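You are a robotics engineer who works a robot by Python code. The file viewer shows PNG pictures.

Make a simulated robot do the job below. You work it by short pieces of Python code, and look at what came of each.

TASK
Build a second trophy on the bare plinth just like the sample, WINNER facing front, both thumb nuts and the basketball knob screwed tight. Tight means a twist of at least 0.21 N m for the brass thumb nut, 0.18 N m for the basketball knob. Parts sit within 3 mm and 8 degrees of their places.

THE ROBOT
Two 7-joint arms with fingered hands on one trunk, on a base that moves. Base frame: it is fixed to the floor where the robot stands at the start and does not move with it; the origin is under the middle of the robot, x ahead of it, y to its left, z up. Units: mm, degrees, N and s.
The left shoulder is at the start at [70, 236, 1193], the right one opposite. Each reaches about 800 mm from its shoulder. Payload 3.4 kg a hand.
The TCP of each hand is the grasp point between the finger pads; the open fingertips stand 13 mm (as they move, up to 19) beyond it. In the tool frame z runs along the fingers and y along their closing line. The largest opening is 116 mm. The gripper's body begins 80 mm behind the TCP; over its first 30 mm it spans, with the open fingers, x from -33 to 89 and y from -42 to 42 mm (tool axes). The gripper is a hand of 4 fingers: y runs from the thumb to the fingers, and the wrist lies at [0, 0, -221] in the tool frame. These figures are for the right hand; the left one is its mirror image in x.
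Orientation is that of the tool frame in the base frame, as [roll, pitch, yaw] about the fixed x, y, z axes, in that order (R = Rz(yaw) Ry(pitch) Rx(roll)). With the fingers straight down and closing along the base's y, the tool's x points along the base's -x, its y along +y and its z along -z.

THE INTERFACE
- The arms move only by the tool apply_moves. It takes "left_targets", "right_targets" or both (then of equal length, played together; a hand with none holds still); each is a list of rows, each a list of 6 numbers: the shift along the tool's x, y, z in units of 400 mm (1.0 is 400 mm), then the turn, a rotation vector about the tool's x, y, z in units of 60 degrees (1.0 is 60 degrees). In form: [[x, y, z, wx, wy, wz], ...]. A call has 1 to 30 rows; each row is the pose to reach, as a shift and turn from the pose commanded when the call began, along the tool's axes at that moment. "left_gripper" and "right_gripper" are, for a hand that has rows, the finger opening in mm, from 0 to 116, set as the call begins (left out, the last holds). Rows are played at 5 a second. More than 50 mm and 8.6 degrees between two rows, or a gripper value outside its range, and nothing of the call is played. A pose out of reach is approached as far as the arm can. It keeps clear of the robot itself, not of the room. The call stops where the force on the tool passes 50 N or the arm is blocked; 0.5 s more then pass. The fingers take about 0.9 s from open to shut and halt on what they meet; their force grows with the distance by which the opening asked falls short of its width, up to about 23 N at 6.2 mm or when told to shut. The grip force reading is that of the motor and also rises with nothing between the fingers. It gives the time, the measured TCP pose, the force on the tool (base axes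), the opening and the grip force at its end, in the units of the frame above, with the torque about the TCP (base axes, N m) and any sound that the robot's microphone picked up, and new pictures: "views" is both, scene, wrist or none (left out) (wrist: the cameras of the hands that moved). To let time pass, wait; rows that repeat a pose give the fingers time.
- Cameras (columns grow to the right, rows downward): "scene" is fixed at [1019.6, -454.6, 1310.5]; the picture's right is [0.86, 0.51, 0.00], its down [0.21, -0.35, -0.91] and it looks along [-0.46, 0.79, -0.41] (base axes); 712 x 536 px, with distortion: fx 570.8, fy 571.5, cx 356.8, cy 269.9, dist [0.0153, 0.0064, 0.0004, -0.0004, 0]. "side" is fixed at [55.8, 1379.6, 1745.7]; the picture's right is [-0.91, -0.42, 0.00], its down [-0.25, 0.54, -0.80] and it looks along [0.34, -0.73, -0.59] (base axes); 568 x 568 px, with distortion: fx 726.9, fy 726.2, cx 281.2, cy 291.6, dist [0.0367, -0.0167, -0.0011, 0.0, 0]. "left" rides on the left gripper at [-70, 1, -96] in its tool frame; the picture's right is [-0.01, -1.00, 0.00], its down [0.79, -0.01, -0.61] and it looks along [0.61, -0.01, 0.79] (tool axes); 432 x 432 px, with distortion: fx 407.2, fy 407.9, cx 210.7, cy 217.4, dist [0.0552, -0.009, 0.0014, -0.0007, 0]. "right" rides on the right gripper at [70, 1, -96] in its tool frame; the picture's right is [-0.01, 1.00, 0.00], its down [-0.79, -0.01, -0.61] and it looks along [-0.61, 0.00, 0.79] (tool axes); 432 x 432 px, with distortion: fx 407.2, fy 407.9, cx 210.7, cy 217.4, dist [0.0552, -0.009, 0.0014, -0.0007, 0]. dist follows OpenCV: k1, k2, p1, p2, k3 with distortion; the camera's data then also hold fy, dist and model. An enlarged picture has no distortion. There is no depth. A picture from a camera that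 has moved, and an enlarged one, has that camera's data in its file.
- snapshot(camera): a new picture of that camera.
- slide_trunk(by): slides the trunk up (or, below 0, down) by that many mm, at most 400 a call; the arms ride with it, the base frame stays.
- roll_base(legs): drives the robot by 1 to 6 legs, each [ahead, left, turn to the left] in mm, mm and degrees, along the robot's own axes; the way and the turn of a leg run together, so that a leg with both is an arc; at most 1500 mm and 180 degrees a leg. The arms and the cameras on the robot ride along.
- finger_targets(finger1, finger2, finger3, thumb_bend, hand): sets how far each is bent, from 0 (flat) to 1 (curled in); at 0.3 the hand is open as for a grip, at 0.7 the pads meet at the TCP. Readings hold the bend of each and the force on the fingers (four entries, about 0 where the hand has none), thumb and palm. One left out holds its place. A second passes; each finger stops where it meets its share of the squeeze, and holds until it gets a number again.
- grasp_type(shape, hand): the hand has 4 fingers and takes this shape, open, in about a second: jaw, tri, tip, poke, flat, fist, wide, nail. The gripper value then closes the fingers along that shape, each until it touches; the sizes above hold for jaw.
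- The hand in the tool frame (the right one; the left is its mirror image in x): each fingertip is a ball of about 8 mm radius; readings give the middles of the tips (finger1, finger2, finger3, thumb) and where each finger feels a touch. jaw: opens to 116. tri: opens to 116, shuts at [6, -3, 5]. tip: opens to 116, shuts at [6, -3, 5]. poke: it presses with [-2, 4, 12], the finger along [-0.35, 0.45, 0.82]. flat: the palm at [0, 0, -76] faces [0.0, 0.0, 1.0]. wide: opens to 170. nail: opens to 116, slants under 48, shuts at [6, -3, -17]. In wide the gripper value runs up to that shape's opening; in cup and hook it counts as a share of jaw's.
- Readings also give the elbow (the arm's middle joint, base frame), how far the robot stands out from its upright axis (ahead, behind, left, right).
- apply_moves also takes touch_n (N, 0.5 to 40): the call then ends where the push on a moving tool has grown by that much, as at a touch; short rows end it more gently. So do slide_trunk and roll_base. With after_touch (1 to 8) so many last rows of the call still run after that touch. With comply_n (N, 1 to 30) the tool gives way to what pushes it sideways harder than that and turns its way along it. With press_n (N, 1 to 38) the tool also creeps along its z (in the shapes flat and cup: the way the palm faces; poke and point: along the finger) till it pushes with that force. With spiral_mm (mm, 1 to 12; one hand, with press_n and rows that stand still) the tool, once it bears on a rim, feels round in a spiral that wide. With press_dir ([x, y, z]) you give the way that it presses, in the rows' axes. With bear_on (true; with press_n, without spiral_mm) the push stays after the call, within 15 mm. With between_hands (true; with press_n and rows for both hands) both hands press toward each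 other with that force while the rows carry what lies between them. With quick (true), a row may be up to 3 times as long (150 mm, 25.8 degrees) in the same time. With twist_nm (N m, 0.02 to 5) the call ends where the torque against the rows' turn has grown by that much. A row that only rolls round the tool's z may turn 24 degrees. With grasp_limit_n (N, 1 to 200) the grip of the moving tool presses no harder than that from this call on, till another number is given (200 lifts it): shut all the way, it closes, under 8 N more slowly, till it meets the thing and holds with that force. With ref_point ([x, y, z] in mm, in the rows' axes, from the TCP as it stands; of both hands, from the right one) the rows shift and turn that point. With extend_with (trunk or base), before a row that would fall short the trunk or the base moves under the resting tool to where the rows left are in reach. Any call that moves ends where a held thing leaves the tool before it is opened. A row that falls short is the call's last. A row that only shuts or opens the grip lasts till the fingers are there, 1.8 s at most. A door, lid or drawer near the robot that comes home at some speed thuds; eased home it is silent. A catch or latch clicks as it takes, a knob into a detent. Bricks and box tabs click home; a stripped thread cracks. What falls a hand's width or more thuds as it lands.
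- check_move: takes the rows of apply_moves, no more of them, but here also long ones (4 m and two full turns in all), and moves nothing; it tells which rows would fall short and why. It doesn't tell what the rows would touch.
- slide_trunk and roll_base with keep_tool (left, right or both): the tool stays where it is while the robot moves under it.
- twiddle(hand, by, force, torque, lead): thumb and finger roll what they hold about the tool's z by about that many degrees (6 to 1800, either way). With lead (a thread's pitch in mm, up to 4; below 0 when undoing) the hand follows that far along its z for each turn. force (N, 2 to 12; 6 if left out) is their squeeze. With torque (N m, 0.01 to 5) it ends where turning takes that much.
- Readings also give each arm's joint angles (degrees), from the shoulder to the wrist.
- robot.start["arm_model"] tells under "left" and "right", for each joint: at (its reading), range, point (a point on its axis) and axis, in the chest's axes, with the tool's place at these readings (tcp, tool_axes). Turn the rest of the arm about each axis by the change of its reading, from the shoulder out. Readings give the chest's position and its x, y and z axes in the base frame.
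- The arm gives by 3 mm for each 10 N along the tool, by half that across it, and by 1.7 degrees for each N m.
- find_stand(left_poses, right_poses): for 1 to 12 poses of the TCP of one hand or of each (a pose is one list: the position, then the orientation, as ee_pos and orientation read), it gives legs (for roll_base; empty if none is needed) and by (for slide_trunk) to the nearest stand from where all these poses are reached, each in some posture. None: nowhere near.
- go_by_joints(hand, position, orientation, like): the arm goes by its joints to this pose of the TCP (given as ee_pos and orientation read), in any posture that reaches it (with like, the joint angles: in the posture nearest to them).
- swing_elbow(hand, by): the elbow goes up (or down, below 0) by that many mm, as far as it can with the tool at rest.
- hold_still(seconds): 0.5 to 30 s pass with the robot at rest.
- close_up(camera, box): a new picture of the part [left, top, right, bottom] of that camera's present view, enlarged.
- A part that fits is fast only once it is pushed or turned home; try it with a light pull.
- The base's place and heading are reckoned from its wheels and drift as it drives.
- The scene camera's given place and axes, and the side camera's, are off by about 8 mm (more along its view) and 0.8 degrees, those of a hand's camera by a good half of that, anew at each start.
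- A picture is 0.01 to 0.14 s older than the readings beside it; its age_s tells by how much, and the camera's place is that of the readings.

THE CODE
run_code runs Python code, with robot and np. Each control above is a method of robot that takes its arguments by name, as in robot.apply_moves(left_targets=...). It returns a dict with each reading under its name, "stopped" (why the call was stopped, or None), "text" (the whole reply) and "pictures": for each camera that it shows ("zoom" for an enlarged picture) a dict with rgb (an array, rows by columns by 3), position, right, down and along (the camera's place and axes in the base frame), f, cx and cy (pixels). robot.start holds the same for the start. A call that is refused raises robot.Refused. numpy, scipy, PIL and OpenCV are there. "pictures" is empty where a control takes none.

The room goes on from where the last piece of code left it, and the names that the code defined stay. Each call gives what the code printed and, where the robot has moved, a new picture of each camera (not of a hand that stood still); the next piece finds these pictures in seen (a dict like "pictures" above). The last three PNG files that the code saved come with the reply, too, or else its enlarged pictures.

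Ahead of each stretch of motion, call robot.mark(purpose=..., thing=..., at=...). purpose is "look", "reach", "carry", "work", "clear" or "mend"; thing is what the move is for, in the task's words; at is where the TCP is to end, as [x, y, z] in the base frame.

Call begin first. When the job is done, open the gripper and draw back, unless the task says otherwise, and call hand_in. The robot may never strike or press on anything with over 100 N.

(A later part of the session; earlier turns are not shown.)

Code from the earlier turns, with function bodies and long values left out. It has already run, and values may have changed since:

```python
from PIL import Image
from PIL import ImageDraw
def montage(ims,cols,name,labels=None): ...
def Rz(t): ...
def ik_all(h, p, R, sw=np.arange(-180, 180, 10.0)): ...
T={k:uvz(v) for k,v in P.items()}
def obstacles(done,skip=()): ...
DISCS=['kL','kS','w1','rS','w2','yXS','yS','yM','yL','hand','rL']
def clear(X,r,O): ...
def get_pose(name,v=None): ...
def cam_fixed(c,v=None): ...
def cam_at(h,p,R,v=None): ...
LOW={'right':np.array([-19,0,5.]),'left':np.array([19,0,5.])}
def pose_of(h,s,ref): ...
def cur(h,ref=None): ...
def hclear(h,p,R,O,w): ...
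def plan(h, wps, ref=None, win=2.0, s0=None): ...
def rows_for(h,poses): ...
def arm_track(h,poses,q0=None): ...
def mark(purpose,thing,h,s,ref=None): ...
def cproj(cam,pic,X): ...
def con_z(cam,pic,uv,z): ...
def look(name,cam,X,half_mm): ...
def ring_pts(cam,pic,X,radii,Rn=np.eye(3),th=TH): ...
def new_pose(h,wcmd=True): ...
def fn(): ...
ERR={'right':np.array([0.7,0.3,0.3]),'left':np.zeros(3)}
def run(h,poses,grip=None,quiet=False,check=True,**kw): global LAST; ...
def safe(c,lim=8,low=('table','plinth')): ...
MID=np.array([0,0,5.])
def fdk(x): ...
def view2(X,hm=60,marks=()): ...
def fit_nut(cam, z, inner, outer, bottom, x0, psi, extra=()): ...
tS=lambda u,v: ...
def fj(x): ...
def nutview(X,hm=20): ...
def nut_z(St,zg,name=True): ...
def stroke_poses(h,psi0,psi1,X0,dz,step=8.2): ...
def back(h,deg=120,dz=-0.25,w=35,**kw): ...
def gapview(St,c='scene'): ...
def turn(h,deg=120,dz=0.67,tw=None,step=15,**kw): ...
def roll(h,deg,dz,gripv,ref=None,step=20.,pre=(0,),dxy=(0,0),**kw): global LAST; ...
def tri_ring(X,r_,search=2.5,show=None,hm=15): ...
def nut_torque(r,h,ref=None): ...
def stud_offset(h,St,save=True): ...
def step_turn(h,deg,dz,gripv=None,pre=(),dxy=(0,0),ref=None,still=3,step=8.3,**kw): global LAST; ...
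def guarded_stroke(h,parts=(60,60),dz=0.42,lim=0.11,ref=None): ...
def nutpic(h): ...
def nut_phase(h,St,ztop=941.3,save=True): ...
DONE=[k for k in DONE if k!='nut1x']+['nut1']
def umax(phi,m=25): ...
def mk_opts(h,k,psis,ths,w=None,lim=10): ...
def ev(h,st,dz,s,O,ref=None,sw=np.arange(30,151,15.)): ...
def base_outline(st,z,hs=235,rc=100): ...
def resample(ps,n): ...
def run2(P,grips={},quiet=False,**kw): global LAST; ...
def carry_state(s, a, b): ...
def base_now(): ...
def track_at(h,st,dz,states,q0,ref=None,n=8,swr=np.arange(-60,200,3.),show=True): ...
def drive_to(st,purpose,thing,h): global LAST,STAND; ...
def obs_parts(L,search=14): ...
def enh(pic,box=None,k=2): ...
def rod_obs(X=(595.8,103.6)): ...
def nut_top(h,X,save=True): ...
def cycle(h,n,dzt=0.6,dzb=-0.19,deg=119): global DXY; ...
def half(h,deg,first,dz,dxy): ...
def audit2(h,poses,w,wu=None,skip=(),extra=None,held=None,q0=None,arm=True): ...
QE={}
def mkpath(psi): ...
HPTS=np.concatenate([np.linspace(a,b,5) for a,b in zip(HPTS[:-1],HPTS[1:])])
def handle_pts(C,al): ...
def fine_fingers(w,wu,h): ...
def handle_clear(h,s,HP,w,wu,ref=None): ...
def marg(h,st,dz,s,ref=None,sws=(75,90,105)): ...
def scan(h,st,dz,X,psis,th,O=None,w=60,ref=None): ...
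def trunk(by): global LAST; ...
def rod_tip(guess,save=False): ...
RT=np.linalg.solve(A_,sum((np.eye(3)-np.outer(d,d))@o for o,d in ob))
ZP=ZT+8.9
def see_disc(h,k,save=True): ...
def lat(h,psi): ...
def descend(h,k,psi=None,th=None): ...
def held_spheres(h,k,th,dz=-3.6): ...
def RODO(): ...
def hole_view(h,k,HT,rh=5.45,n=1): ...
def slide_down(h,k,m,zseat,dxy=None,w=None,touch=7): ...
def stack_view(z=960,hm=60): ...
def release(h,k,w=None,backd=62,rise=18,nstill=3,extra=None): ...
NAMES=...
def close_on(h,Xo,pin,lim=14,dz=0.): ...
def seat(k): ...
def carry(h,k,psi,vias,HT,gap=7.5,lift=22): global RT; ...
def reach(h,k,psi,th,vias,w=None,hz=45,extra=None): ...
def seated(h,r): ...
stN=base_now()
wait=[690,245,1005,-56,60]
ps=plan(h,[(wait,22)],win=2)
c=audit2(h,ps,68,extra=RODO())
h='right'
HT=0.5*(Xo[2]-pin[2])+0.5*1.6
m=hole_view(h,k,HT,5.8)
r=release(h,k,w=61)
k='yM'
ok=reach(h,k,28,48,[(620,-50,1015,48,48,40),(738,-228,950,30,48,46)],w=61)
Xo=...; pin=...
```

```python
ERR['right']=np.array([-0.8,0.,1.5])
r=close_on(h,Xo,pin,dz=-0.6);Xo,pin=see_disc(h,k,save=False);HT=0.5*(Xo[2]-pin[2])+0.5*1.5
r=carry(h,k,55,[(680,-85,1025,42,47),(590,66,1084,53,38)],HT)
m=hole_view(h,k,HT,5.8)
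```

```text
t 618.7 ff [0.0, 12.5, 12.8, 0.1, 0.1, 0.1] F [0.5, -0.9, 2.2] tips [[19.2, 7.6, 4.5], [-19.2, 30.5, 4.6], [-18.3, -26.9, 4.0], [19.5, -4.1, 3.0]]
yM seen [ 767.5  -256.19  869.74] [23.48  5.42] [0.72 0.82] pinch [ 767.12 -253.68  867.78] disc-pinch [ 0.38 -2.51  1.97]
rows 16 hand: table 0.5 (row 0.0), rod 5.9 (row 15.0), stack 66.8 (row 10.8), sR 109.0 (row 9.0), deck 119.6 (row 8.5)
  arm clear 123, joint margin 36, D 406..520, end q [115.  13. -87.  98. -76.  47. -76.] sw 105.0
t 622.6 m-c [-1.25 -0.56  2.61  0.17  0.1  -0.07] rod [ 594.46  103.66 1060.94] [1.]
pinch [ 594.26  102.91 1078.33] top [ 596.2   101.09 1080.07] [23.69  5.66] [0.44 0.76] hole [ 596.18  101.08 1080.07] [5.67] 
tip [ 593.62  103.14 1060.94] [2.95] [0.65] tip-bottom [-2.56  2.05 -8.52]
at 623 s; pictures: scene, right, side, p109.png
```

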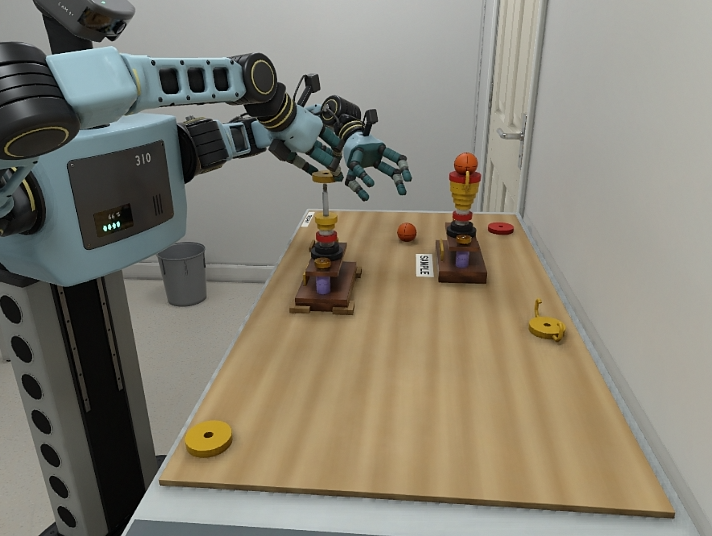

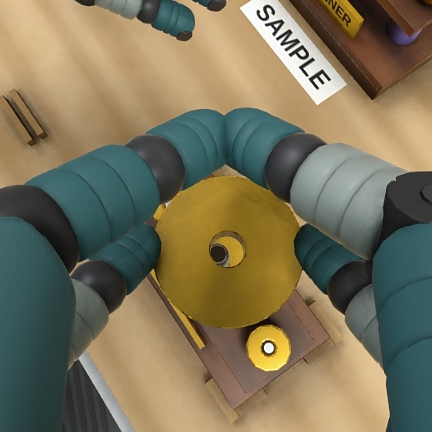

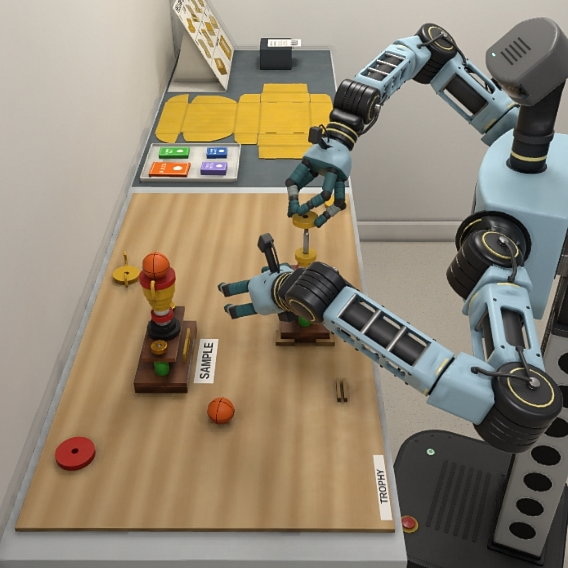

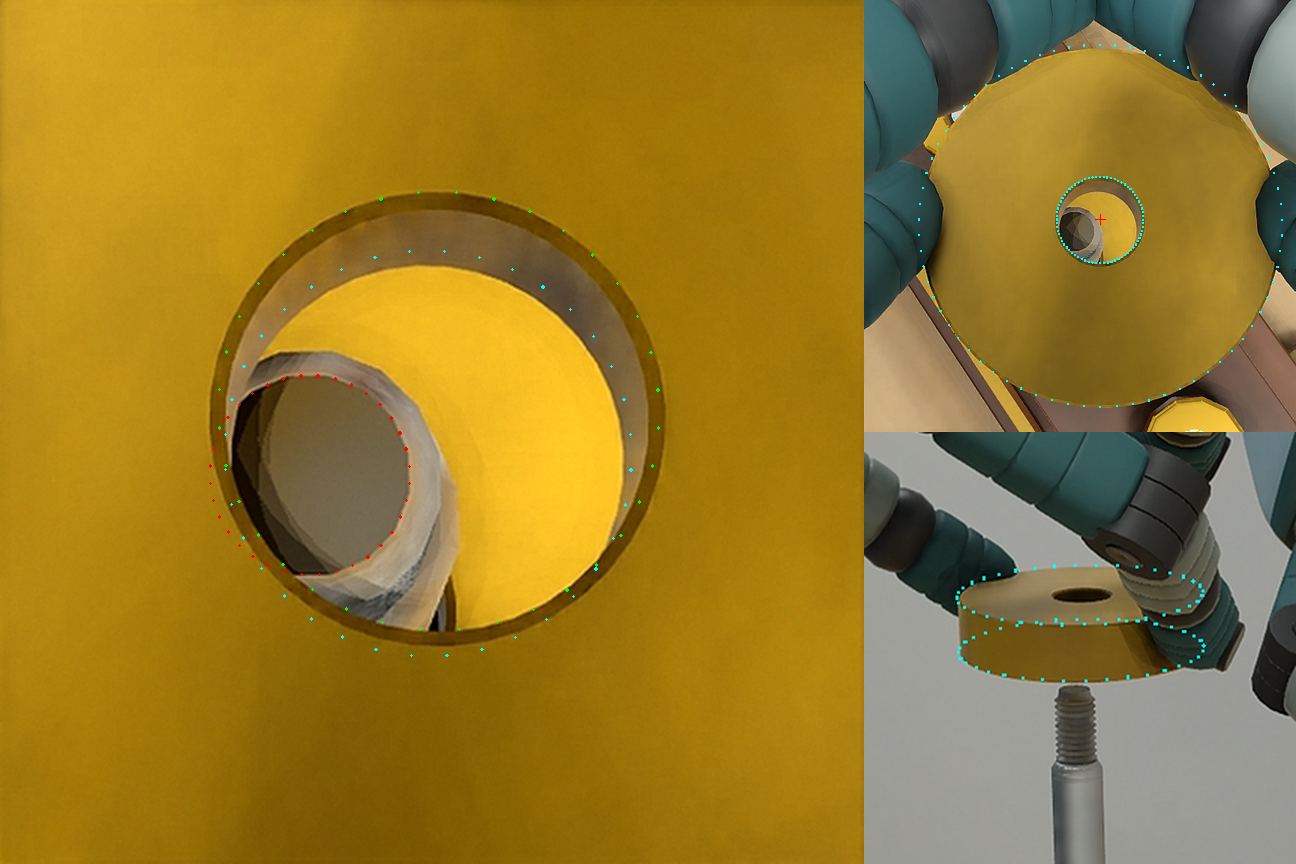

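```python
r=slide_down(h,k,m,seat(k)+0.3,dxy=(-2.5,2.2));assert seated(h,r)
r=release(h,k,w=68)
k='yL';print([(psi,round(marg(h,stN,-100,[T[k][0],T[k][1],ZP,psi,48])[0])) for psi in range(10,71,10)])
ok=reach(h,k,42,48,[(560,-60,1020,50,48,40),(515,-300,950,43,48,46)],w=68)
stack_view(1000,45)
if ok: Xo,pin=descend(h,k)
```

```text
rows 14 hand: rod 10.5 (row 12.5), sL 67.6 (row 13.0), sR 69.0 (row 13.0), deck 76.5 (row 13.0), plate 99.0 (row 13.0)
  arm clear 137, joint margin 35, D 401..420, end q [ 120.   12. -102.  104.  -76.   32.  -72.] sw 117.0
t 628.3 stopped: None | meas [ 592.27  105.57 1013.12   55.07   48.1    -0.07] | meas-cmd [-0.49 -0.3   2.58  0.07  0.1  -0.07] 
  F [0.  0.  0.4] Tq [-0.    0.01  0.04] w 11.8 gf 14.1 ff [0.0, 11.3, 11.7, 0.0, 0.1, 0.1] 
  q [123.4, 11.9, -104.1, 104.6, -72.0, 29.6, -73.6] elbow [ 353.7  -273.55 1231.8 ] chest z 1089.0
  > right joints allow a turn about the tool's z of: [350.0, -100.0]
left to go 0.0
rows 8 hand: stk 10.7 (row 0.0), rod 29.0 (row 0.0), sL 68.5 (row 0.0), sR 68.6 (row 3.5), deck 76.8 (row 0.0)
  arm clear 138, joint margin 28, D 357..401, end q [ 128.   24. -105.  116.  -67.   30.  -78.] sw 120.0
t 631.1 None [-0.1, -0.9, 1.3]
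[(10, 13), (20, 18), (30, 24), (40, 31), (50, 27), (60, 17), (70, 7)]
rows 13 hand: yL 38.0 (row 12.0), stack 44.6 (row 0.0), rod 45.0 (row 0.0), table 45.9 (row 12.0), sR 79.8 (row 0.0)
  arm clear 178, joint margin 20, D 322..366, end q [ 111.   85. -114.  113.  -55.   50. -140.] sw 93.0
t 634.2 w 67.7 [[19.4, 41.2, 5.6], [-19.0, 41.9, 3.8], [-18.5, -42.0, 3.2], [19.2, -42.5, 4.2]] q [104.0, 85.6, -106.8, 113.3, -55.0, 50.3, -139.9]
yL seen [ 510.68 -323.89  869.72] [26.77  5.38] [0.99 0.94] pinch [ 507.48 -327.65  913.47] disc-pinch [  3.2    3.75 -43.74]
rows 7 hand: table 0.4 (row 6.0), plinth 289.6 (row 6.0), deck 305.2 (row 6.0), sR 314.5 (row 6.0), plate 339.6 (row 5.2)
  arm clear 134, joint margin 31, D 365..369, end q [  74.   83.  -83.  112.  -59.   46. -141.] sw 93.0
t 636.5 stopped: None | meas [ 510.74 -323.93  868.56   41.94   48.5     0.  ] | meas-cmd [ 0.16 -0.23  1.02 -0.06  0.5   0.  ] 
  F [ 0.63 -0.29  0.4 ] Tq [-0.03 -0.03  0.02] w 67.7 gf 0.0 ff [0.0, 0.0, 0.0, 0.0, 0.0, 0.0] 
  q [98.4, 83.7, -109.1, 112.4, -54.9, 43.7, -144.5] elbow [ 102.79 -433.36 1091.  ] chest z 1089.6
  > right joints allow a turn about the tool's z of: [320.0, -20.0]
yL seen [ 510.93 -323.98  869.72] [26.81  5.39] [0.85 0.96] pinch [ 511.11 -323.88  868.9 ] disc-pinch [-0.19 -0.1   0.82]
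at 637 s; pictures: scene, right, side, p110.png, p111.png
```

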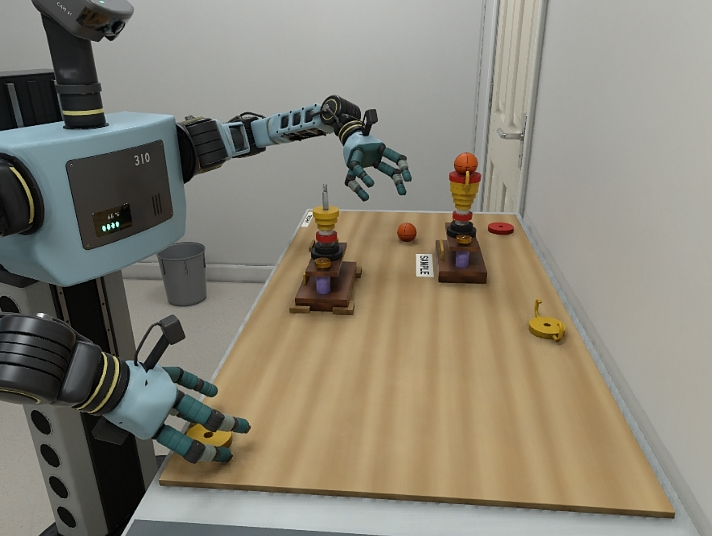

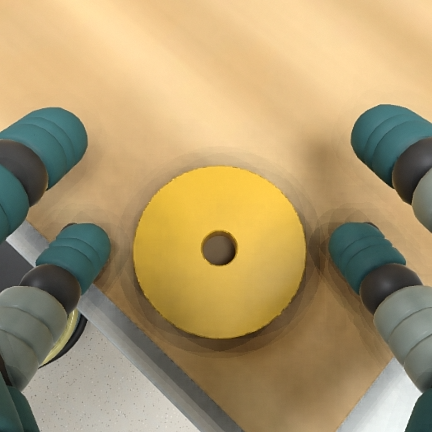

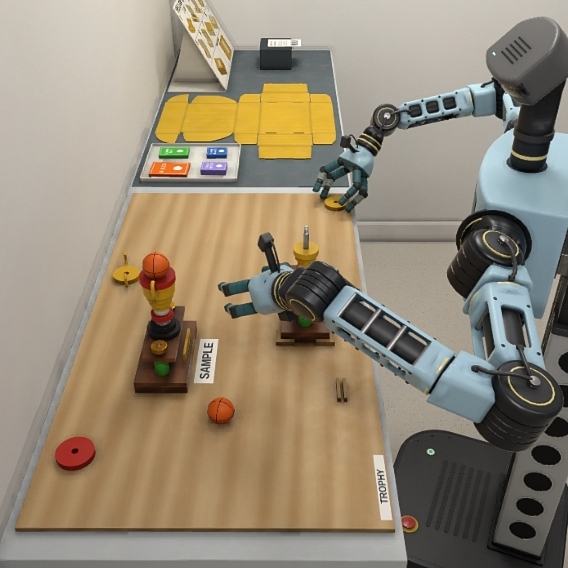

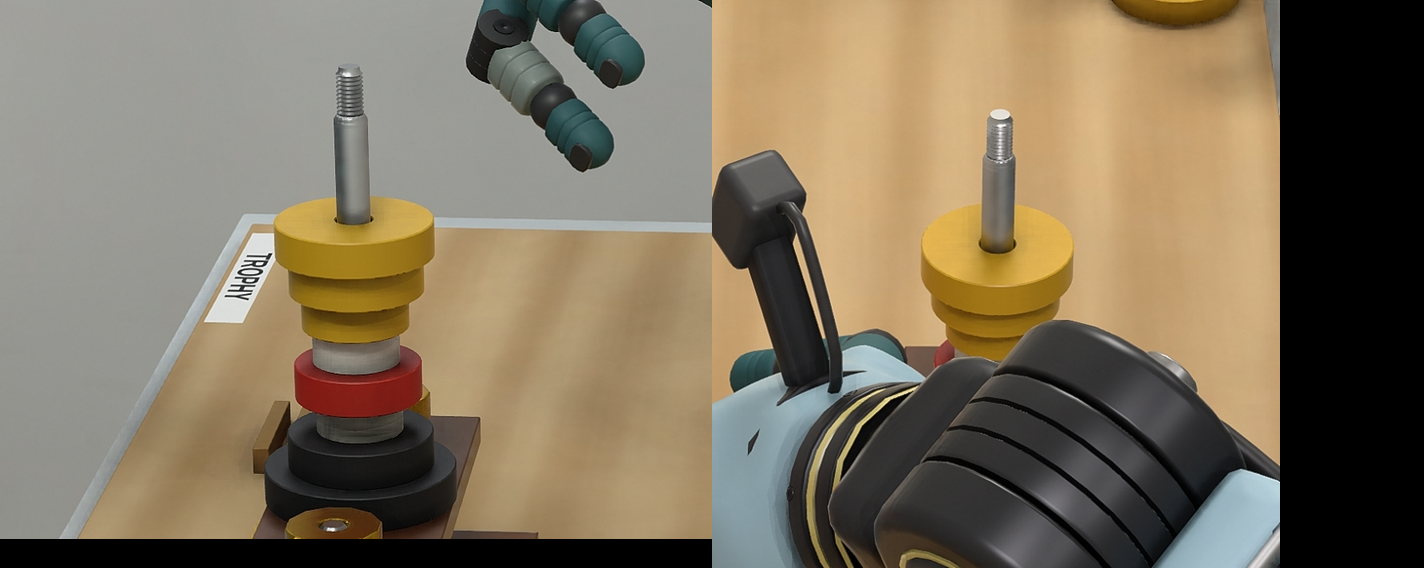

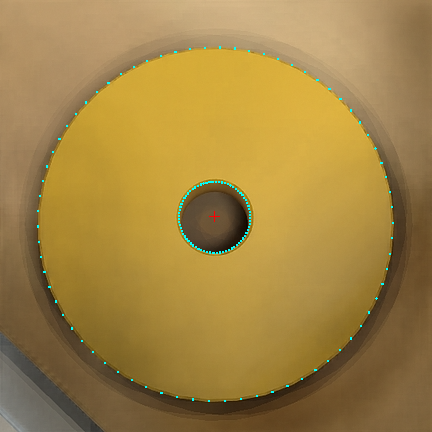

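```python
ERR['right']=np.array([-0.5,-0.3,2.0])
r=close_on(h,Xo,pin,dz=-0.3);Xo,pin=see_disc(h,k,save=False);HT=0.5*(Xo[2]-pin[2])+0.5*1.5
r=carry(h,k,55,[(545,-130,1020,48,47),(583,60,1084,54,38)],HT)
m=hole_view(h,k,HT,5.8)
```

```text
t 644.3 ff [0.0, 13.8, 13.5, 0.0, 0.1, 0.0] F [-0.1, 0.2, 1.6] tips [[18.9, 4.9, 3.8], [-18.8, 32.1, 4.2], [-19.3, -30.7, 3.2], [18.9, -5.2, 4.1]]
yL seen [ 511.99 -323.97  869.72] [27.15  5.69] [0.44 0.76] pinch [ 511.13 -324.16  868.46] disc-pinch [0.86 0.2  1.26]
rows 17 hand: table 2.2 (row 0.0), rod 5.7 (row 16.0), stack 56.7 (row 16.0), sR 113.4 (row 10.0), deck 124.8 (row 9.8)
  arm clear 136, joint margin 20, D 323..423, end q [ 129.   11. -101.   98.  -57.   36.  -84.] sw 123.0
t 648.5 m-c [-0.1   0.74  4.9  -0.03  0.5  -0.07] rod [ 594.46  103.68 1060.94] [1.]
pinch [ 594.88  104.92 1079.74] top [ 595.77  105.34 1081.12] [27.07  5.69] [0.39 0.67] hole [ 595.83  105.29 1081.12] [5.67] 
tip [ 594.82  104.43 1060.94] [2.81] [0.26] tip-bottom [-1.02 -0.86 -9.58]
at 649 s; pictures: scene, right, side, p112.png
```

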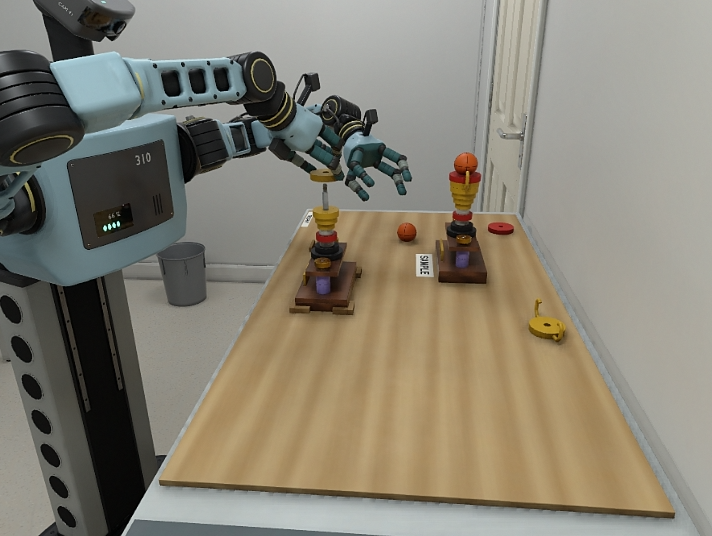

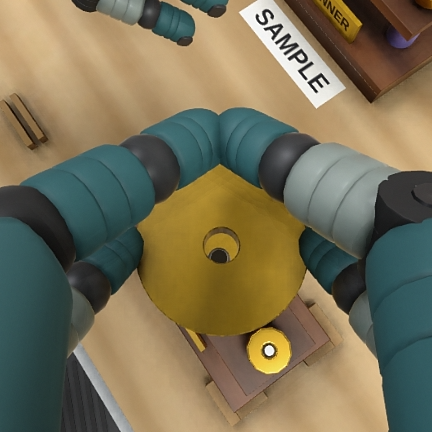

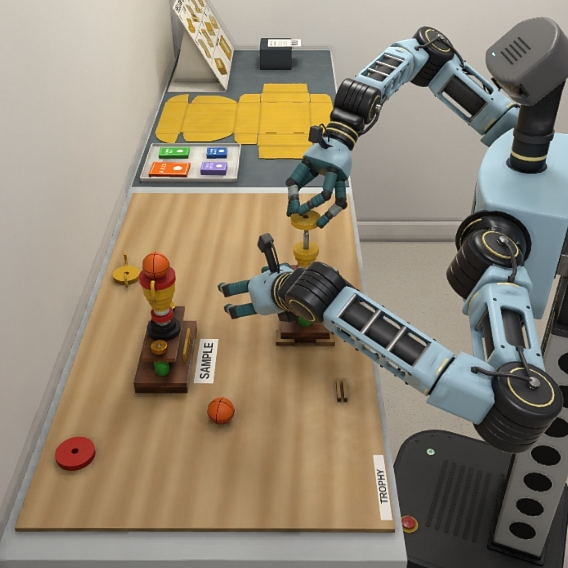

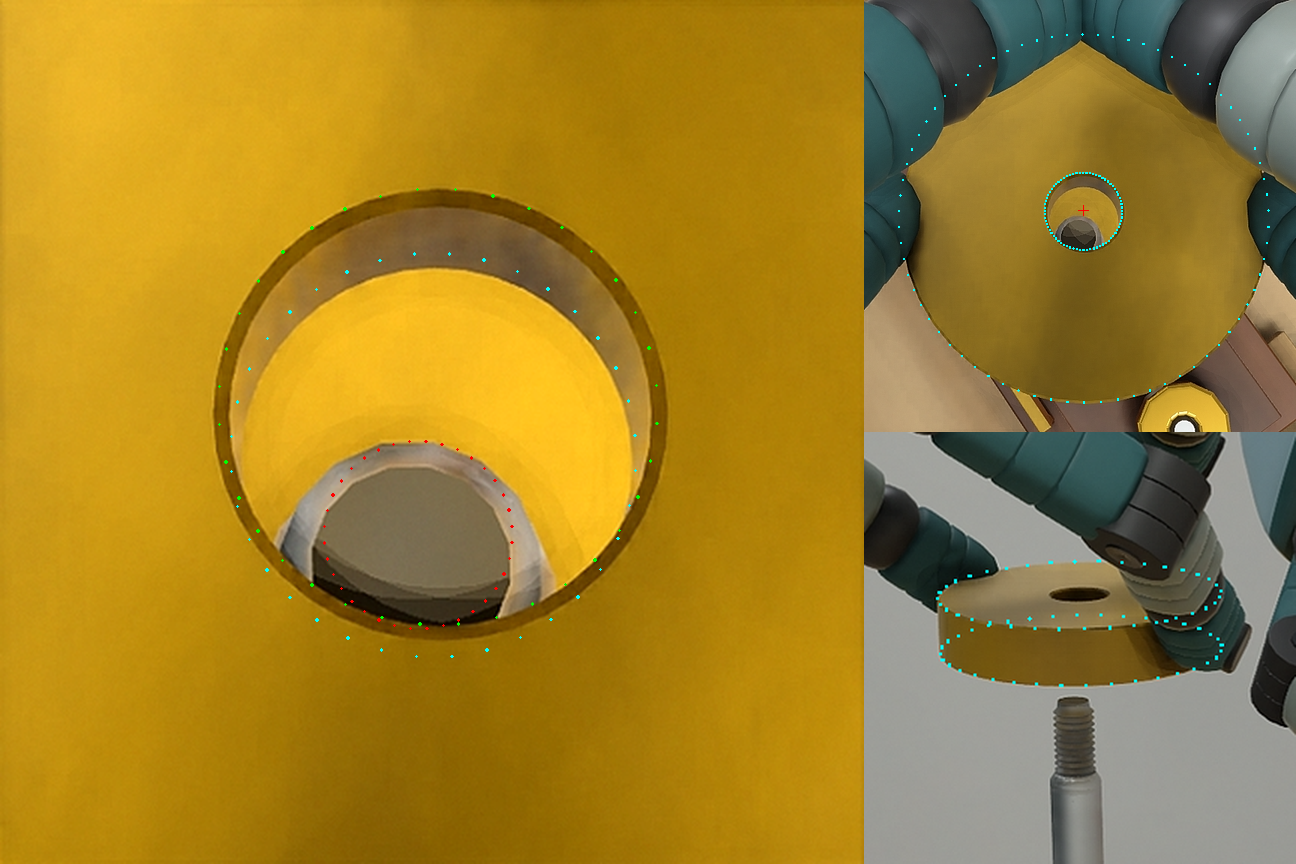

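```python
def manual(m,tip,bot):
    f_=lambda p,z:con_z(m['cam'],m['z2'],(p[0]/2-.5,p[1]/2-.5),z);d=(f_(tip,RT[2])-f_(bot,m['Xb'][2]))[:2];print('dxy',d);return d
d=manual(m,(411.5,565),(437,461))
r=slide_down(h,k,m,seat(k)+0.4,dxy=d);assert seated(h,r)
r=release(h,k,w=68)
park=[520,-200,1020,35,48]
ps=plan(h,[(park,36)],win=2);c=audit2(h,ps,68,extra=RODO());safe(c,15)
mark('clear',NAMES[k],h,park);r=run(h,ps,quiet=True)
stack_view(1000,60)
```

```text
dxy [-1.68 -1.25]
rows 12 hand: rod 10.5 (row 9.5), sR 77.0 (row 11.0), sL 77.6 (row 11.0), deck 86.4 (row 11.0), plate 108.7 (row 11.0)
  arm clear 144, joint margin 36, D 402..419, end q [118.  13. -99. 104. -76.  35. -73.] sw 114.0
t 653.7 stopped: None | meas [ 593.89  103.36 1024.13   54.87   48.7    -0.07] | meas-cmd [ 0.6   0.64  3.69 -0.13  0.7  -0.07] 
  F [0.19 1.12 1.9 ] Tq [-0.   -0.03  0.  ] w 14.0 gf 14.2 ff [0.0, 11.4, 12.5, 0.0, 0.0, 0.0] 
  q [120.9, 13.4, -100.7, 104.7, -74.5, 32.9, -72.9] elbow [ 354.62 -283.46 1226.5 ] chest z 1089.2
  > right joints allow a turn about the tool's z of: [350.0, -100.0]
left to go -0.0
rows 8 hand: stk 7.2 (row 0.0), rod 29.0 (row 0.0), sR 77.4 (row 3.0), sL 78.2 (row 0.0), deck 86.7 (row 0.0)
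  arm clear 144, joint margin 29, D 359..402, end q [ 126.   26. -102.  115.  -68.   34.  -78.] sw 117.0
t 656.6 None [-0.2, -0.6, 0.2]
rows 10 hand: stack 45.7 (row 0.0), rod 46.3 (row 0.0), sR 90.0 (row 0.0), deck 104.4 (row 0.0), plate 129.6 (row 0.2)
  arm clear 211, joint margin 14, D 296..355, end q [ 124.   74. -106.  130.  -71.   49.  -91.] sw 93.0
at 659 s; pictures: scene, right, side, p113.png
```

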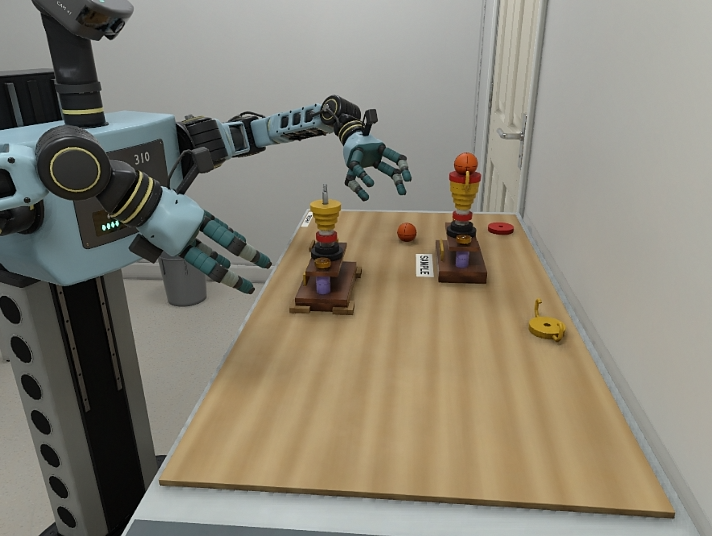

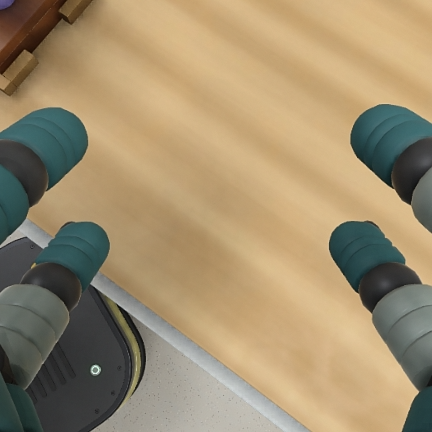

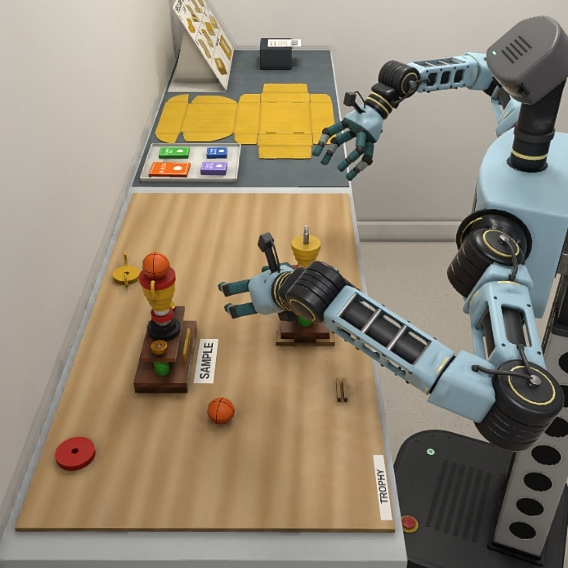

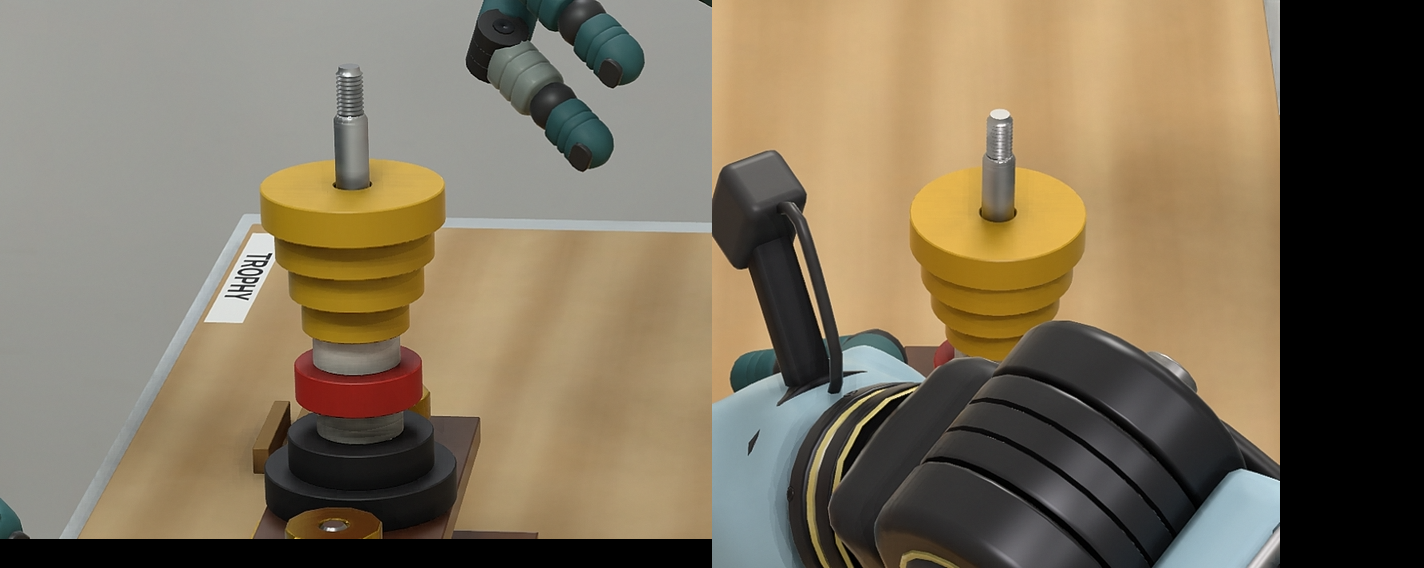

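```python
ims=[];CS=np.array([843.7,238.4,seat('hand')+11])
for c in('scene','side'):
    cf=cam_fixed(c);z=look(c,cf,CS+[0,0,10],45);im=Image.fromarray(z['rgb']);d=ImageDraw.Draw(im)
    for al,col in((90,(0,255,255)),(98,(255,0,0))):
        for u,v in cproj(cf,z,handle_pts(CS,al)): d.ellipse([u-.8,v-.8,u+.8,v+.8],fill=col)
    for u,v in ring_pts(cf,z,CS+[0,0,11],[29.9])[0][::2]: d.ellipse([u-.8,v-.8,u+.8,v+.8],fill=(0,255,0))
    ims.append(im)
montage(ims,2,fn())
h='left';k='hand';X=T[k];psi,th=-48,60.5;a_=np.array([np.cos(np.radians(psi)),np.sin(np.radians(psi))]);hv=list(X[:2]-4*a_)+[920,psi,th]
ps=plan(h,[([775,85,1010,-52,th],40),([915,5,965,-49,th],40),(hv,22)],win=2)
c=audit2(h,ps,68,skip=['handles'],extra=RODO())
pd=plan(h,[([X[0],X[1],ZP,psi,th],12)],s0=hv+[0],win=1);c2=audit2(h,pd,68,skip=['handles','hand'],extra=RODO(),q0=QE[h])
for x in arm_track(h,ps+pd)[::3]:
    t=np.linspace(0,1,12)[:,None];P=np.concatenate([x[1]+(x[2]-x[1])*t,x[2]+(x[3]-x[2])*t]);O=obstacles(DONE);D_=clear(P,0,O).min(0);j=np.argsort(D_)[:2]
    print(np.round(x[0]),'elbow',np.round(x[2]),'wrist',np.round(x[3]),[(list(O)[i],round(D_[i])) for i in j])
print(robot.check_move(left_targets=rows_for(h,ps+pd))['text'].split('\n')[0])
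```

```text
rows 14 hand: shand 14.3 (row 10.5), wall 21.3 (row 13.0), scol 25.1 (row 9.0), hand 44.3 (row 13.0), stack 46.2 (row 2.8)
  arm clear 13, joint margin 15, D 303..545, end q [  74.   31.  -65.   51.  -97.   35. -107.] sw 69.0
rows 6 hand: table 0.9 (row 5.0), wall 18.6 (row 5.0), shand 21.0 (row 0.0), snutR 25.0 (row 5.0), sdeck 34.5 (row 5.0)
  arm clear 14, joint margin 43, D 546..555, end q [  70.   27.  -65.   45.  -91.   30. -115.] sw 69.0
[ 111.  114.  -97.  129.  -67.   48. -115.] elbow [ 337.  543. 1060.] wrist [ 590.  390. 1135.] [('table', 228), ('ball', 269)]
[ 80.  92. -72. 124. -86.  36. -89.] elbow [ 434.  518. 1099.] wrist [ 634.  291. 1137.] [('scol', 193), ('stack', 200)]
[  71.   66.  -63.  105. -105.   42.  -78.] elbow [ 525.  444. 1063.] wrist [ 703.  204. 1123.] [('scol', 120), ('shand', 150)]
[  71.   43.  -61.   75. -106.   41.  -92.] elbow [ 571.  352. 1037.] wrist [ 791.  148. 1090.] [('scol', 72), ('shand', 72)]
[  74.   32.  -65.   54.  -98.   35. -105.] elbow [ 582.  296. 1037.] wrist [ 833.  124. 1052.] [('shand', 61), ('scol', 71)]
[  73.   30.  -65.   50.  -96.   33. -109.] elbow [ 581.  286. 1031.] wrist [ 837.  121. 1033.] [('shand', 62), ('scol', 72)]
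[  70.   28.  -65.   45.  -92.   30. -114.] elbow [ 579.  277. 1020.] wrist [ 839.  119. 1001.] [('shand', 64), ('scol', 75)]
every row is in reach
at 659 s; pictures: scene, side, p114.png
```

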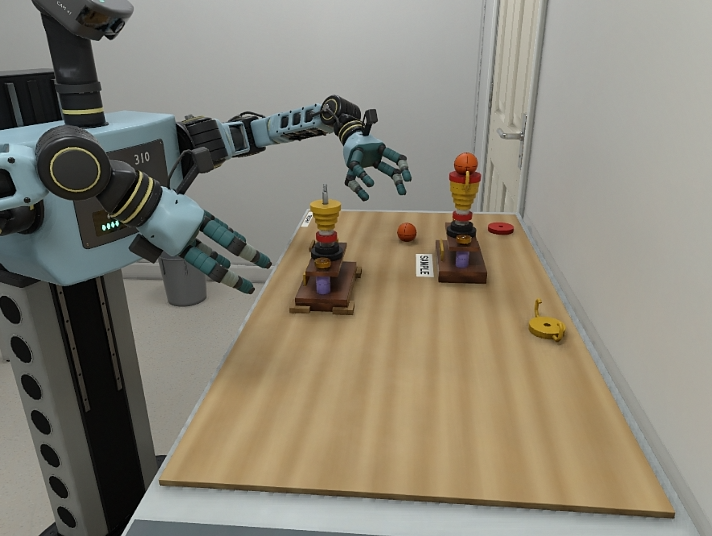

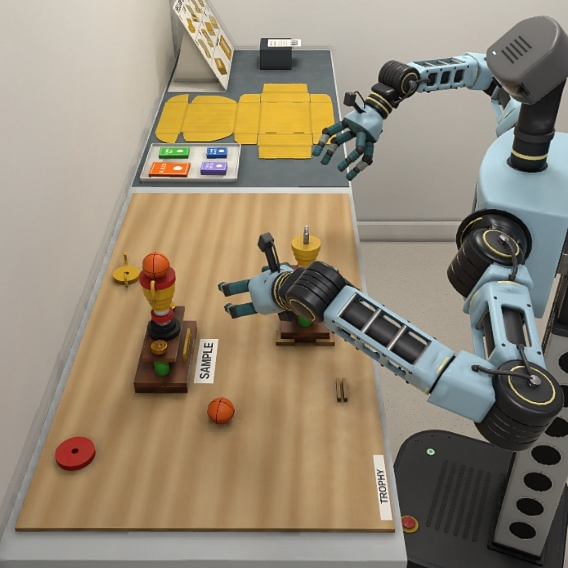

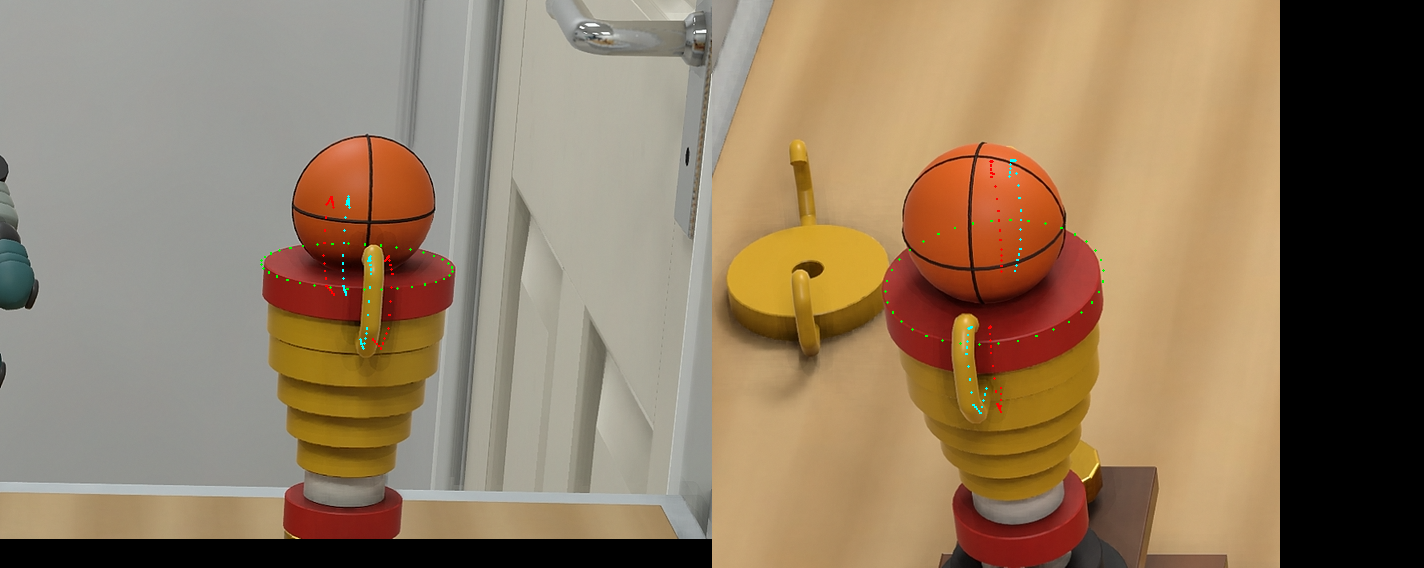

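```python
C0=np.array([T[k][0],T[k][1],869.8]);HPTS[:,1]+=1.2*np.clip(HPTS[:,1]/20,0,1);HP=handle_pts(C0,100.7)
for th in(60,63,66):
    for psi in(-40,-43,-46):
        s_=[C0[0],C0[1],868.2,psi,th];p,R=pose_of(h,s_,LOW[h]);w_=p-221*R[:,2]
        print(th,psi,'open %.1f shut %.1f'%(min(handle_clear(h,s_,HP,w,w) for w in(50,60,68)),min(handle_clear(h,s_,HP,50,wu) for wu in range(-4,69,6))),'wrist',np.round(w_),hclear(h,p,R,{a:b for a,b in obstacles(DONE,skip=['hand','handles','table']).items()},68)[:2])
for dz in(-300,-260,100,150,200,240):
    print(dz)
    for zz in(1078,1035):
        c_=np.array([stN[0],stN[1],1190+dz]);Rb_=Rz(np.radians(stN[2]));p,R=pose_of(h,[594.5,103.6,zz,-53.7,64],LOW[h]);r_=ik_all(h,Rb_.T@(p-c_),Rb_.T@R,np.array([30,60,90,120.]))
        if r_ is None: print('   -');continue
        Q,el,w,S,mg,D=r_;print('  ',zz,'D %d'%D,[(int(S[i]),Q[i].astype(int).tolist(),int(mg[i].min())) for i in range(len(Q)) if mg[i].min()>4 and Q[i,5]>0 and Q[i,2]<10])
```

```text
60 -40 open 4.8 shut 1.8 wrist [822.  99. 998.] (np.float64(20.780363574227636), 'wall')
60 -43 open 6.6 shut 2.6 wrist [828. 106. 998.] (np.float64(19.79263614693366), 'wall')
60 -46 open 7.2 shut 3.5 wrist [835. 113. 998.] (np.float64(18.92150694737859), 'wall')
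63 -40 open 6.3 shut 3.7 wrist [817. 103. 988.] (np.float64(22.119685810425267), 'wall')
63 -43 open 7.0 shut 4.6 wrist [824. 111. 988.] (np.float64(21.071306443288677), 'wall')
63 -46 open 7.4 shut 5.4 wrist [831. 118. 988.] (np.float64(20.136020557487882), 'wall')
66 -40 open 7.0 shut 5.6 wrist [812. 107. 977.] (np.float64(23.495230874327035), 'wall')
66 -43 open 7.6 shut 6.5 wrist [819. 115. 977.] (np.float64(19.320348904925282), 'snutR')
66 -46 open 8.0 shut 7.4 wrist [827. 122. 977.] (np.float64(11.6234264857436), 'snutR')
-300
   1078 D 346 [(30, [91, 44, -15, 118, -94, 106, -56], 8), (60, [117, 67, -50, 118, -77, 82, -58], 25)]
   1035 D 309 [(30, [79, 45, -8, 127, -96, 105, -56], 9), (60, [100, 71, -37, 127, -80, 80, -57], 16), (120, [37, 134, 8, 127, -27, 38, -91], 12)]
-260
   1078 D 312 [(30, [80, 45, -8, 126, -96, 105, -56], 9), (60, [101, 71, -38, 126, -79, 80, -57], 17), (120, [37, 135, 8, 126, -27, 38, -91], 11)]
   1035 D 277 [(30, [67, 45, -1, 134, -98, 104, -57], 9), (60, [78, 73, -20, 134, -83, 78, -56], 9), (120, [40, 133, 2, 134, -32, 32, -89], 9)]
100
   -
   -
150
   -
   1035 D 252 []
200
   1078 D 257 [(30, [-39, 18, 7, 138, -129, 41, -125], 5), (60, [-42, 47, 1, 138, -148, 22, -87], 5), (90, [-37, 76, -10, 138, 153, 21, -11], 5)]
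   1035 D 291 [(30, [-39, 17, 4, 131, -124, 35, -134], 12), (60, [-39, 45, -5, 131, -149, 16, -90], 12), (90, [-22, 73, -30, 131, 139, 20, 0], 12)]
240
   1078 D 289 [(30, [-39, 17, 5, 131, -125, 36, -133], 12), (60, [-39, 46, -4, 131, -149, 17, -90], 12), (90, [-23, 73, -28, 131, 140, 20, -1], 12)]
   1035 D 325 [(30, [-38, 16, 2, 123, -118, 31, -143], 20), (60, [-35, 44, -10, 123, -147, 11, -95], 16), (90, [-13, 69, -42, 123, 124, 19, 10], 20), (120, [71, 69, -136, 123, 118, 41, 36], 10)]
at 659 s; pictures: none, as the robot has not moved
```

```python
def allm(h,st,dz,s,ref=None,sws=(45,60,75,90,105,120)):
    c_=np.array([st[0],st[1],1190+dz]);Rb_=Rz(np.radians(st[2]));p,R=pose_of(h,s,LOW[h] if ref is None else ref);r_=ik_all(h,Rb_.T@(p-c_),Rb_.T@R,np.array(sws,float))
    if r_ is None: return '-'
    Q,el,w,S,mg,D=r_;L=[(int(mg[i].min()),int(S[i]),Q[i].astype(int).tolist()) for i in range(len(Q)) if Q[i,5]>0 and Q[i,2]<10 and Q[i,0]>-20]
    return 'D%d '%D+str(sorted(L)[::-1][:2])
for st in((95,235,-22),(120,215,-10),(140,200,0)):
    print('==',st,'right hand ->',np.round(carry_state(cur('right'),stN,st)[:4]))
    for zz in(1078,1035): print(' handle',zz,allm(h,st,-100,[594.5,103.6,zz,-53.7,63]))
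    for psi in(-15,0,15): print(' rL pick',psi,allm(h,st,-100,[T['rL'][0],T['rL'][1],868,psi,55]))
    for zz in(1078,1046): print(' rL place',zz,allm(h,st,-100,[594.5,103.6,zz,-85,55]))
    print(' ball pick',allm(h,st,-100,list(T['ball'])+[0,0],MID))
    for dz in(-100,0,80): print(' ball top',dz,allm(h,st,dz,[594.5,103.6,1075,0,0],MID))
```

```text
== (95, 235, -22) right hand -> [ 452.  -47. 1020.   35.]
 handle 1078 D307 [(16, 120, [147, 48, -128, 127, -115, 32, -19]), (16, 105, [127, 54, -107, 127, -116, 44, -28])]
 handle 1035 D294 [(13, 120, [142, 47, -131, 130, -130, 32, -8]), (13, 105, [123, 55, -110, 130, -127, 42, -21])]
 rL pick -15 D554 [(43, 90, [77, 53, -83, 45, -89, 27, -93]), (43, 75, [68, 51, -61, 45, -102, 33, -95])]
 rL pick 0 D544 [(40, 105, [89, 51, -106, 51, -117, 28, -43]), (38, 90, [78, 52, -84, 51, -125, 33, -50])]
 rL pick 15 D549 [(33, 105, [88, 45, -106, 48, -130, 41, -21]), (23, 90, [79, 46, -85, 48, -140, 45, -27])]
 rL place 1078 D388 [(36, 90, [108, 55, -88, 107, -64, 48, -101]), (36, 75, [88, 52, -63, 107, -76, 59, -97])]
 rL place 1046 D378 [(34, 90, [104, 56, -88, 109, -67, 45, -102]), (34, 75, [82, 53, -63, 109, -79, 56, -97])]
 ball pick D492 [(31, 105, [108, 54, -115, 74, -76, 82, -50]), (23, 90, [92, 56, -90, 74, -89, 91, -49])]
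 ball top -100 D519 [(18, 120, [127, 12, -110, 64, -52, 96, -21]), (11, 105, [118, 14, -96, 64, -65, 103, -17])]
 ball top 0 D487 [(30, 120, [120, 16, -114, 76, -57, 84, -16]), (23, 105, [110, 19, -100, 76, -70, 91, -12])]
 ball top 80 D476 [(31, 105, [103, 21, -103, 81, -75, 83, -10]), (29, 120, [113, 17, -117, 81, -63, 75, -13])]
== (120, 215, -10) right hand -> [ 528.   14. 1020.   47.]
 handle 1078 D325 [(20, 120, [136, 38, -115, 123, -114, 30, -22]), (20, 105, [118, 42, -97, 123, -115, 42, -31])]
 handle 1035 D313 [(17, 120, [132, 38, -118, 126, -129, 30, -10]), (17, 105, [115, 42, -102, 126, -126, 40, -24])]
 rL pick -15 D571 [(28, 105, [86, 32, -104, 30, -61, 24, -109]), (28, 90, [81, 33, -87, 30, -78, 28, -106])]
 rL pick 0 D561 [(37, 105, [87, 33, -105, 39, -107, 26, -53]), (37, 90, [81, 33, -87, 39, -118, 31, -57])]
 rL pick 15 D567 [(33, 105, [86, 26, -105, 35, -124, 38, -29]), (28, 90, [81, 26, -88, 35, -135, 41, -33])]
 rL place 1078 D406 [(41, 105, [120, 40, -103, 102, -46, 39, -114]), (41, 90, [104, 41, -83, 102, -63, 48, -105])]
 rL place 1046 D397 [(39, 105, [117, 41, -104, 104, -49, 36, -114]), (39, 90, [101, 42, -85, 104, -66, 45, -105])]
 ball pick D511 [(31, 105, [102, 38, -109, 67, -76, 83, -53]), (23, 90, [91, 39, -90, 67, -89, 91, -52])]
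 ball top -100 D536 [(16, 120, [124, 0, -104, 55, -53, 98, -25]), (10, 105, [117, 0, -91, 55, -66, 104, -21])]
 ball top 0 D505 [(26, 120, [118, 3, -108, 70, -57, 85, -19]), (22, 105, [109, 5, -96, 70, -70, 92, -16])]
 ball top 80 D494 [(29, 105, [102, 6, -100, 74, -75, 84, -14]), (26, 120, [111, 3, -113, 74, -62, 76, -17])]
== (140, 200, 0) right hand -> [ 577.   73. 1020.   57.]
 handle 1078 D340 [(24, 120, [130, 30, -108, 119, -112, 28, -26]), (24, 105, [115, 33, -93, 119, -113, 39, -34])]
 handle 1035 D329 [(21, 120, [127, 29, -112, 122, -128, 27, -13]), (21, 105, [111, 33, -97, 122, -124, 37, -27])]
 rL pick -15 -
 rL pick 0 -
 rL pick 15 -
 rL place 1078 D424 [(46, 105, [116, 29, -97, 97, -43, 41, -118]), (46, 90, [102, 29, -81, 97, -60, 49, -109])]
 rL place 1046 D415 [(43, 105, [113, 30, -99, 100, -46, 37, -119]), (43, 90, [99, 30, -83, 100, -63, 46, -109])]
 ball pick D531 [(30, 105, [99, 24, -106, 58, -75, 84, -57]), (24, 120, [107, 21, -122, 58, -62, 77, -60])]
 ball top -100 D550 [(10, 120, [123, -12, -99, 48, -54, 100, -29]), (9, 105, [117, -11, -87, 48, -67, 105, -26])]
 ball top 0 D520 [(17, 105, [108, -5, -93, 63, -70, 93, -20]), (15, 120, [116, -7, -105, 63, -57, 86, -23])]
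 ball top 80 D509 [(18, 105, [101, -4, -99, 68, -75, 85, -18]), (18, 90, [92, -4, -87, 68, -88, 92, -17])]
at 659 s; pictures: none, as the robot has not moved
```

```python
_obst=obstacles
def obstacles(done,skip=()):
    O=_obst(done,skip)
    if 'shand' in O: O['shand']=('b',840,848,188,289,1066)
    if 'stack' in O: O['stack']=('c',594.5,103.6,29,926.9+11*sum(k_ in done for k_ in DISCS))
    if 'handles' in O and 'hand' in done: O['handles']=('b',591,598,54,153,1066)
    return O
psi,th=-43,63;a_=np.array([np.cos(np.radians(psi)),np.sin(np.radians(psi))]);hv=list(X[:2]-3*a_)+[918,psi,th]
ps=plan(h,[([772,85,1010,-50,62],40),([905,-5,965,-44,th],40),(hv,22)],win=2)
c=audit2(h,ps,68,skip=['handles'],extra=RODO());safe(c,15)
mark('reach',NAMES[k],h,[X[0],X[1],ZP,psi,th]);r=run(h,ps)
Xo,pin=see_disc(h,k)
def handle_view(h,C,al):
    nm,pic=new_pose(h);cam=cam_at(h,*get_pose(nm));z=look(h,cam,C+[0,0,8],58);im=Image.fromarray(z['rgb']).resize((864,864),Image.LANCZOS);d=ImageDraw.Draw(im)
    for u,v in cproj(cam,z,handle_pts(C,al)): u,v=(u+.5)*2,(v+.5)*2;d.ellipse([u-1.3,v-1.3,u+1.3,v+1.3],fill=(0,0,255))
    im.save(fn());return cam,z
cam,z=handle_view(h,Xo,100.7)
```

```text
rows 15 hand: wall 23.3 (row 14.0), shand 27.5 (row 13.0), scol 37.0 (row 3.0), hand 42.4 (row 14.0), stack 42.7 (row 3.0)
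  arm clear 24, joint margin 15, D 303..534, end q [ 82.  34. -86.  57. -98.  23. -87.] sw 87.0
t 663.2 stopped: None | meas [961.42 -17.87 915.21 -43.27  62.9   -0.36] | meas-cmd [-1.05  0.97 -2.79 -0.27 -0.1  -0.36] 
  F [ 0.21  0.45 -0.1 ] Tq [ 0.01 -0.05  0.02] w 67.5 gf 0.1 ff [0.1, 0.0, 0.0, 0.0, 0.0, 0.0] 
  q [87.7, 35.3, -96.2, 58.8, -92.5, 19.6, -84.3] elbow [ 594.71  313.33 1075.6 ] chest z 1086.4
  > left joints allow a turn about the tool's z of: [80.0, -260.0]
hand seen [963.96 -19.56 869.68] [28.    5.42] [0.86 0.71] pinch [960.89 -17.93 914.91] disc-pinch [  3.06  -1.63 -45.23]
at 663 s; pictures: scene, left, side, p115.png, p116.png
```

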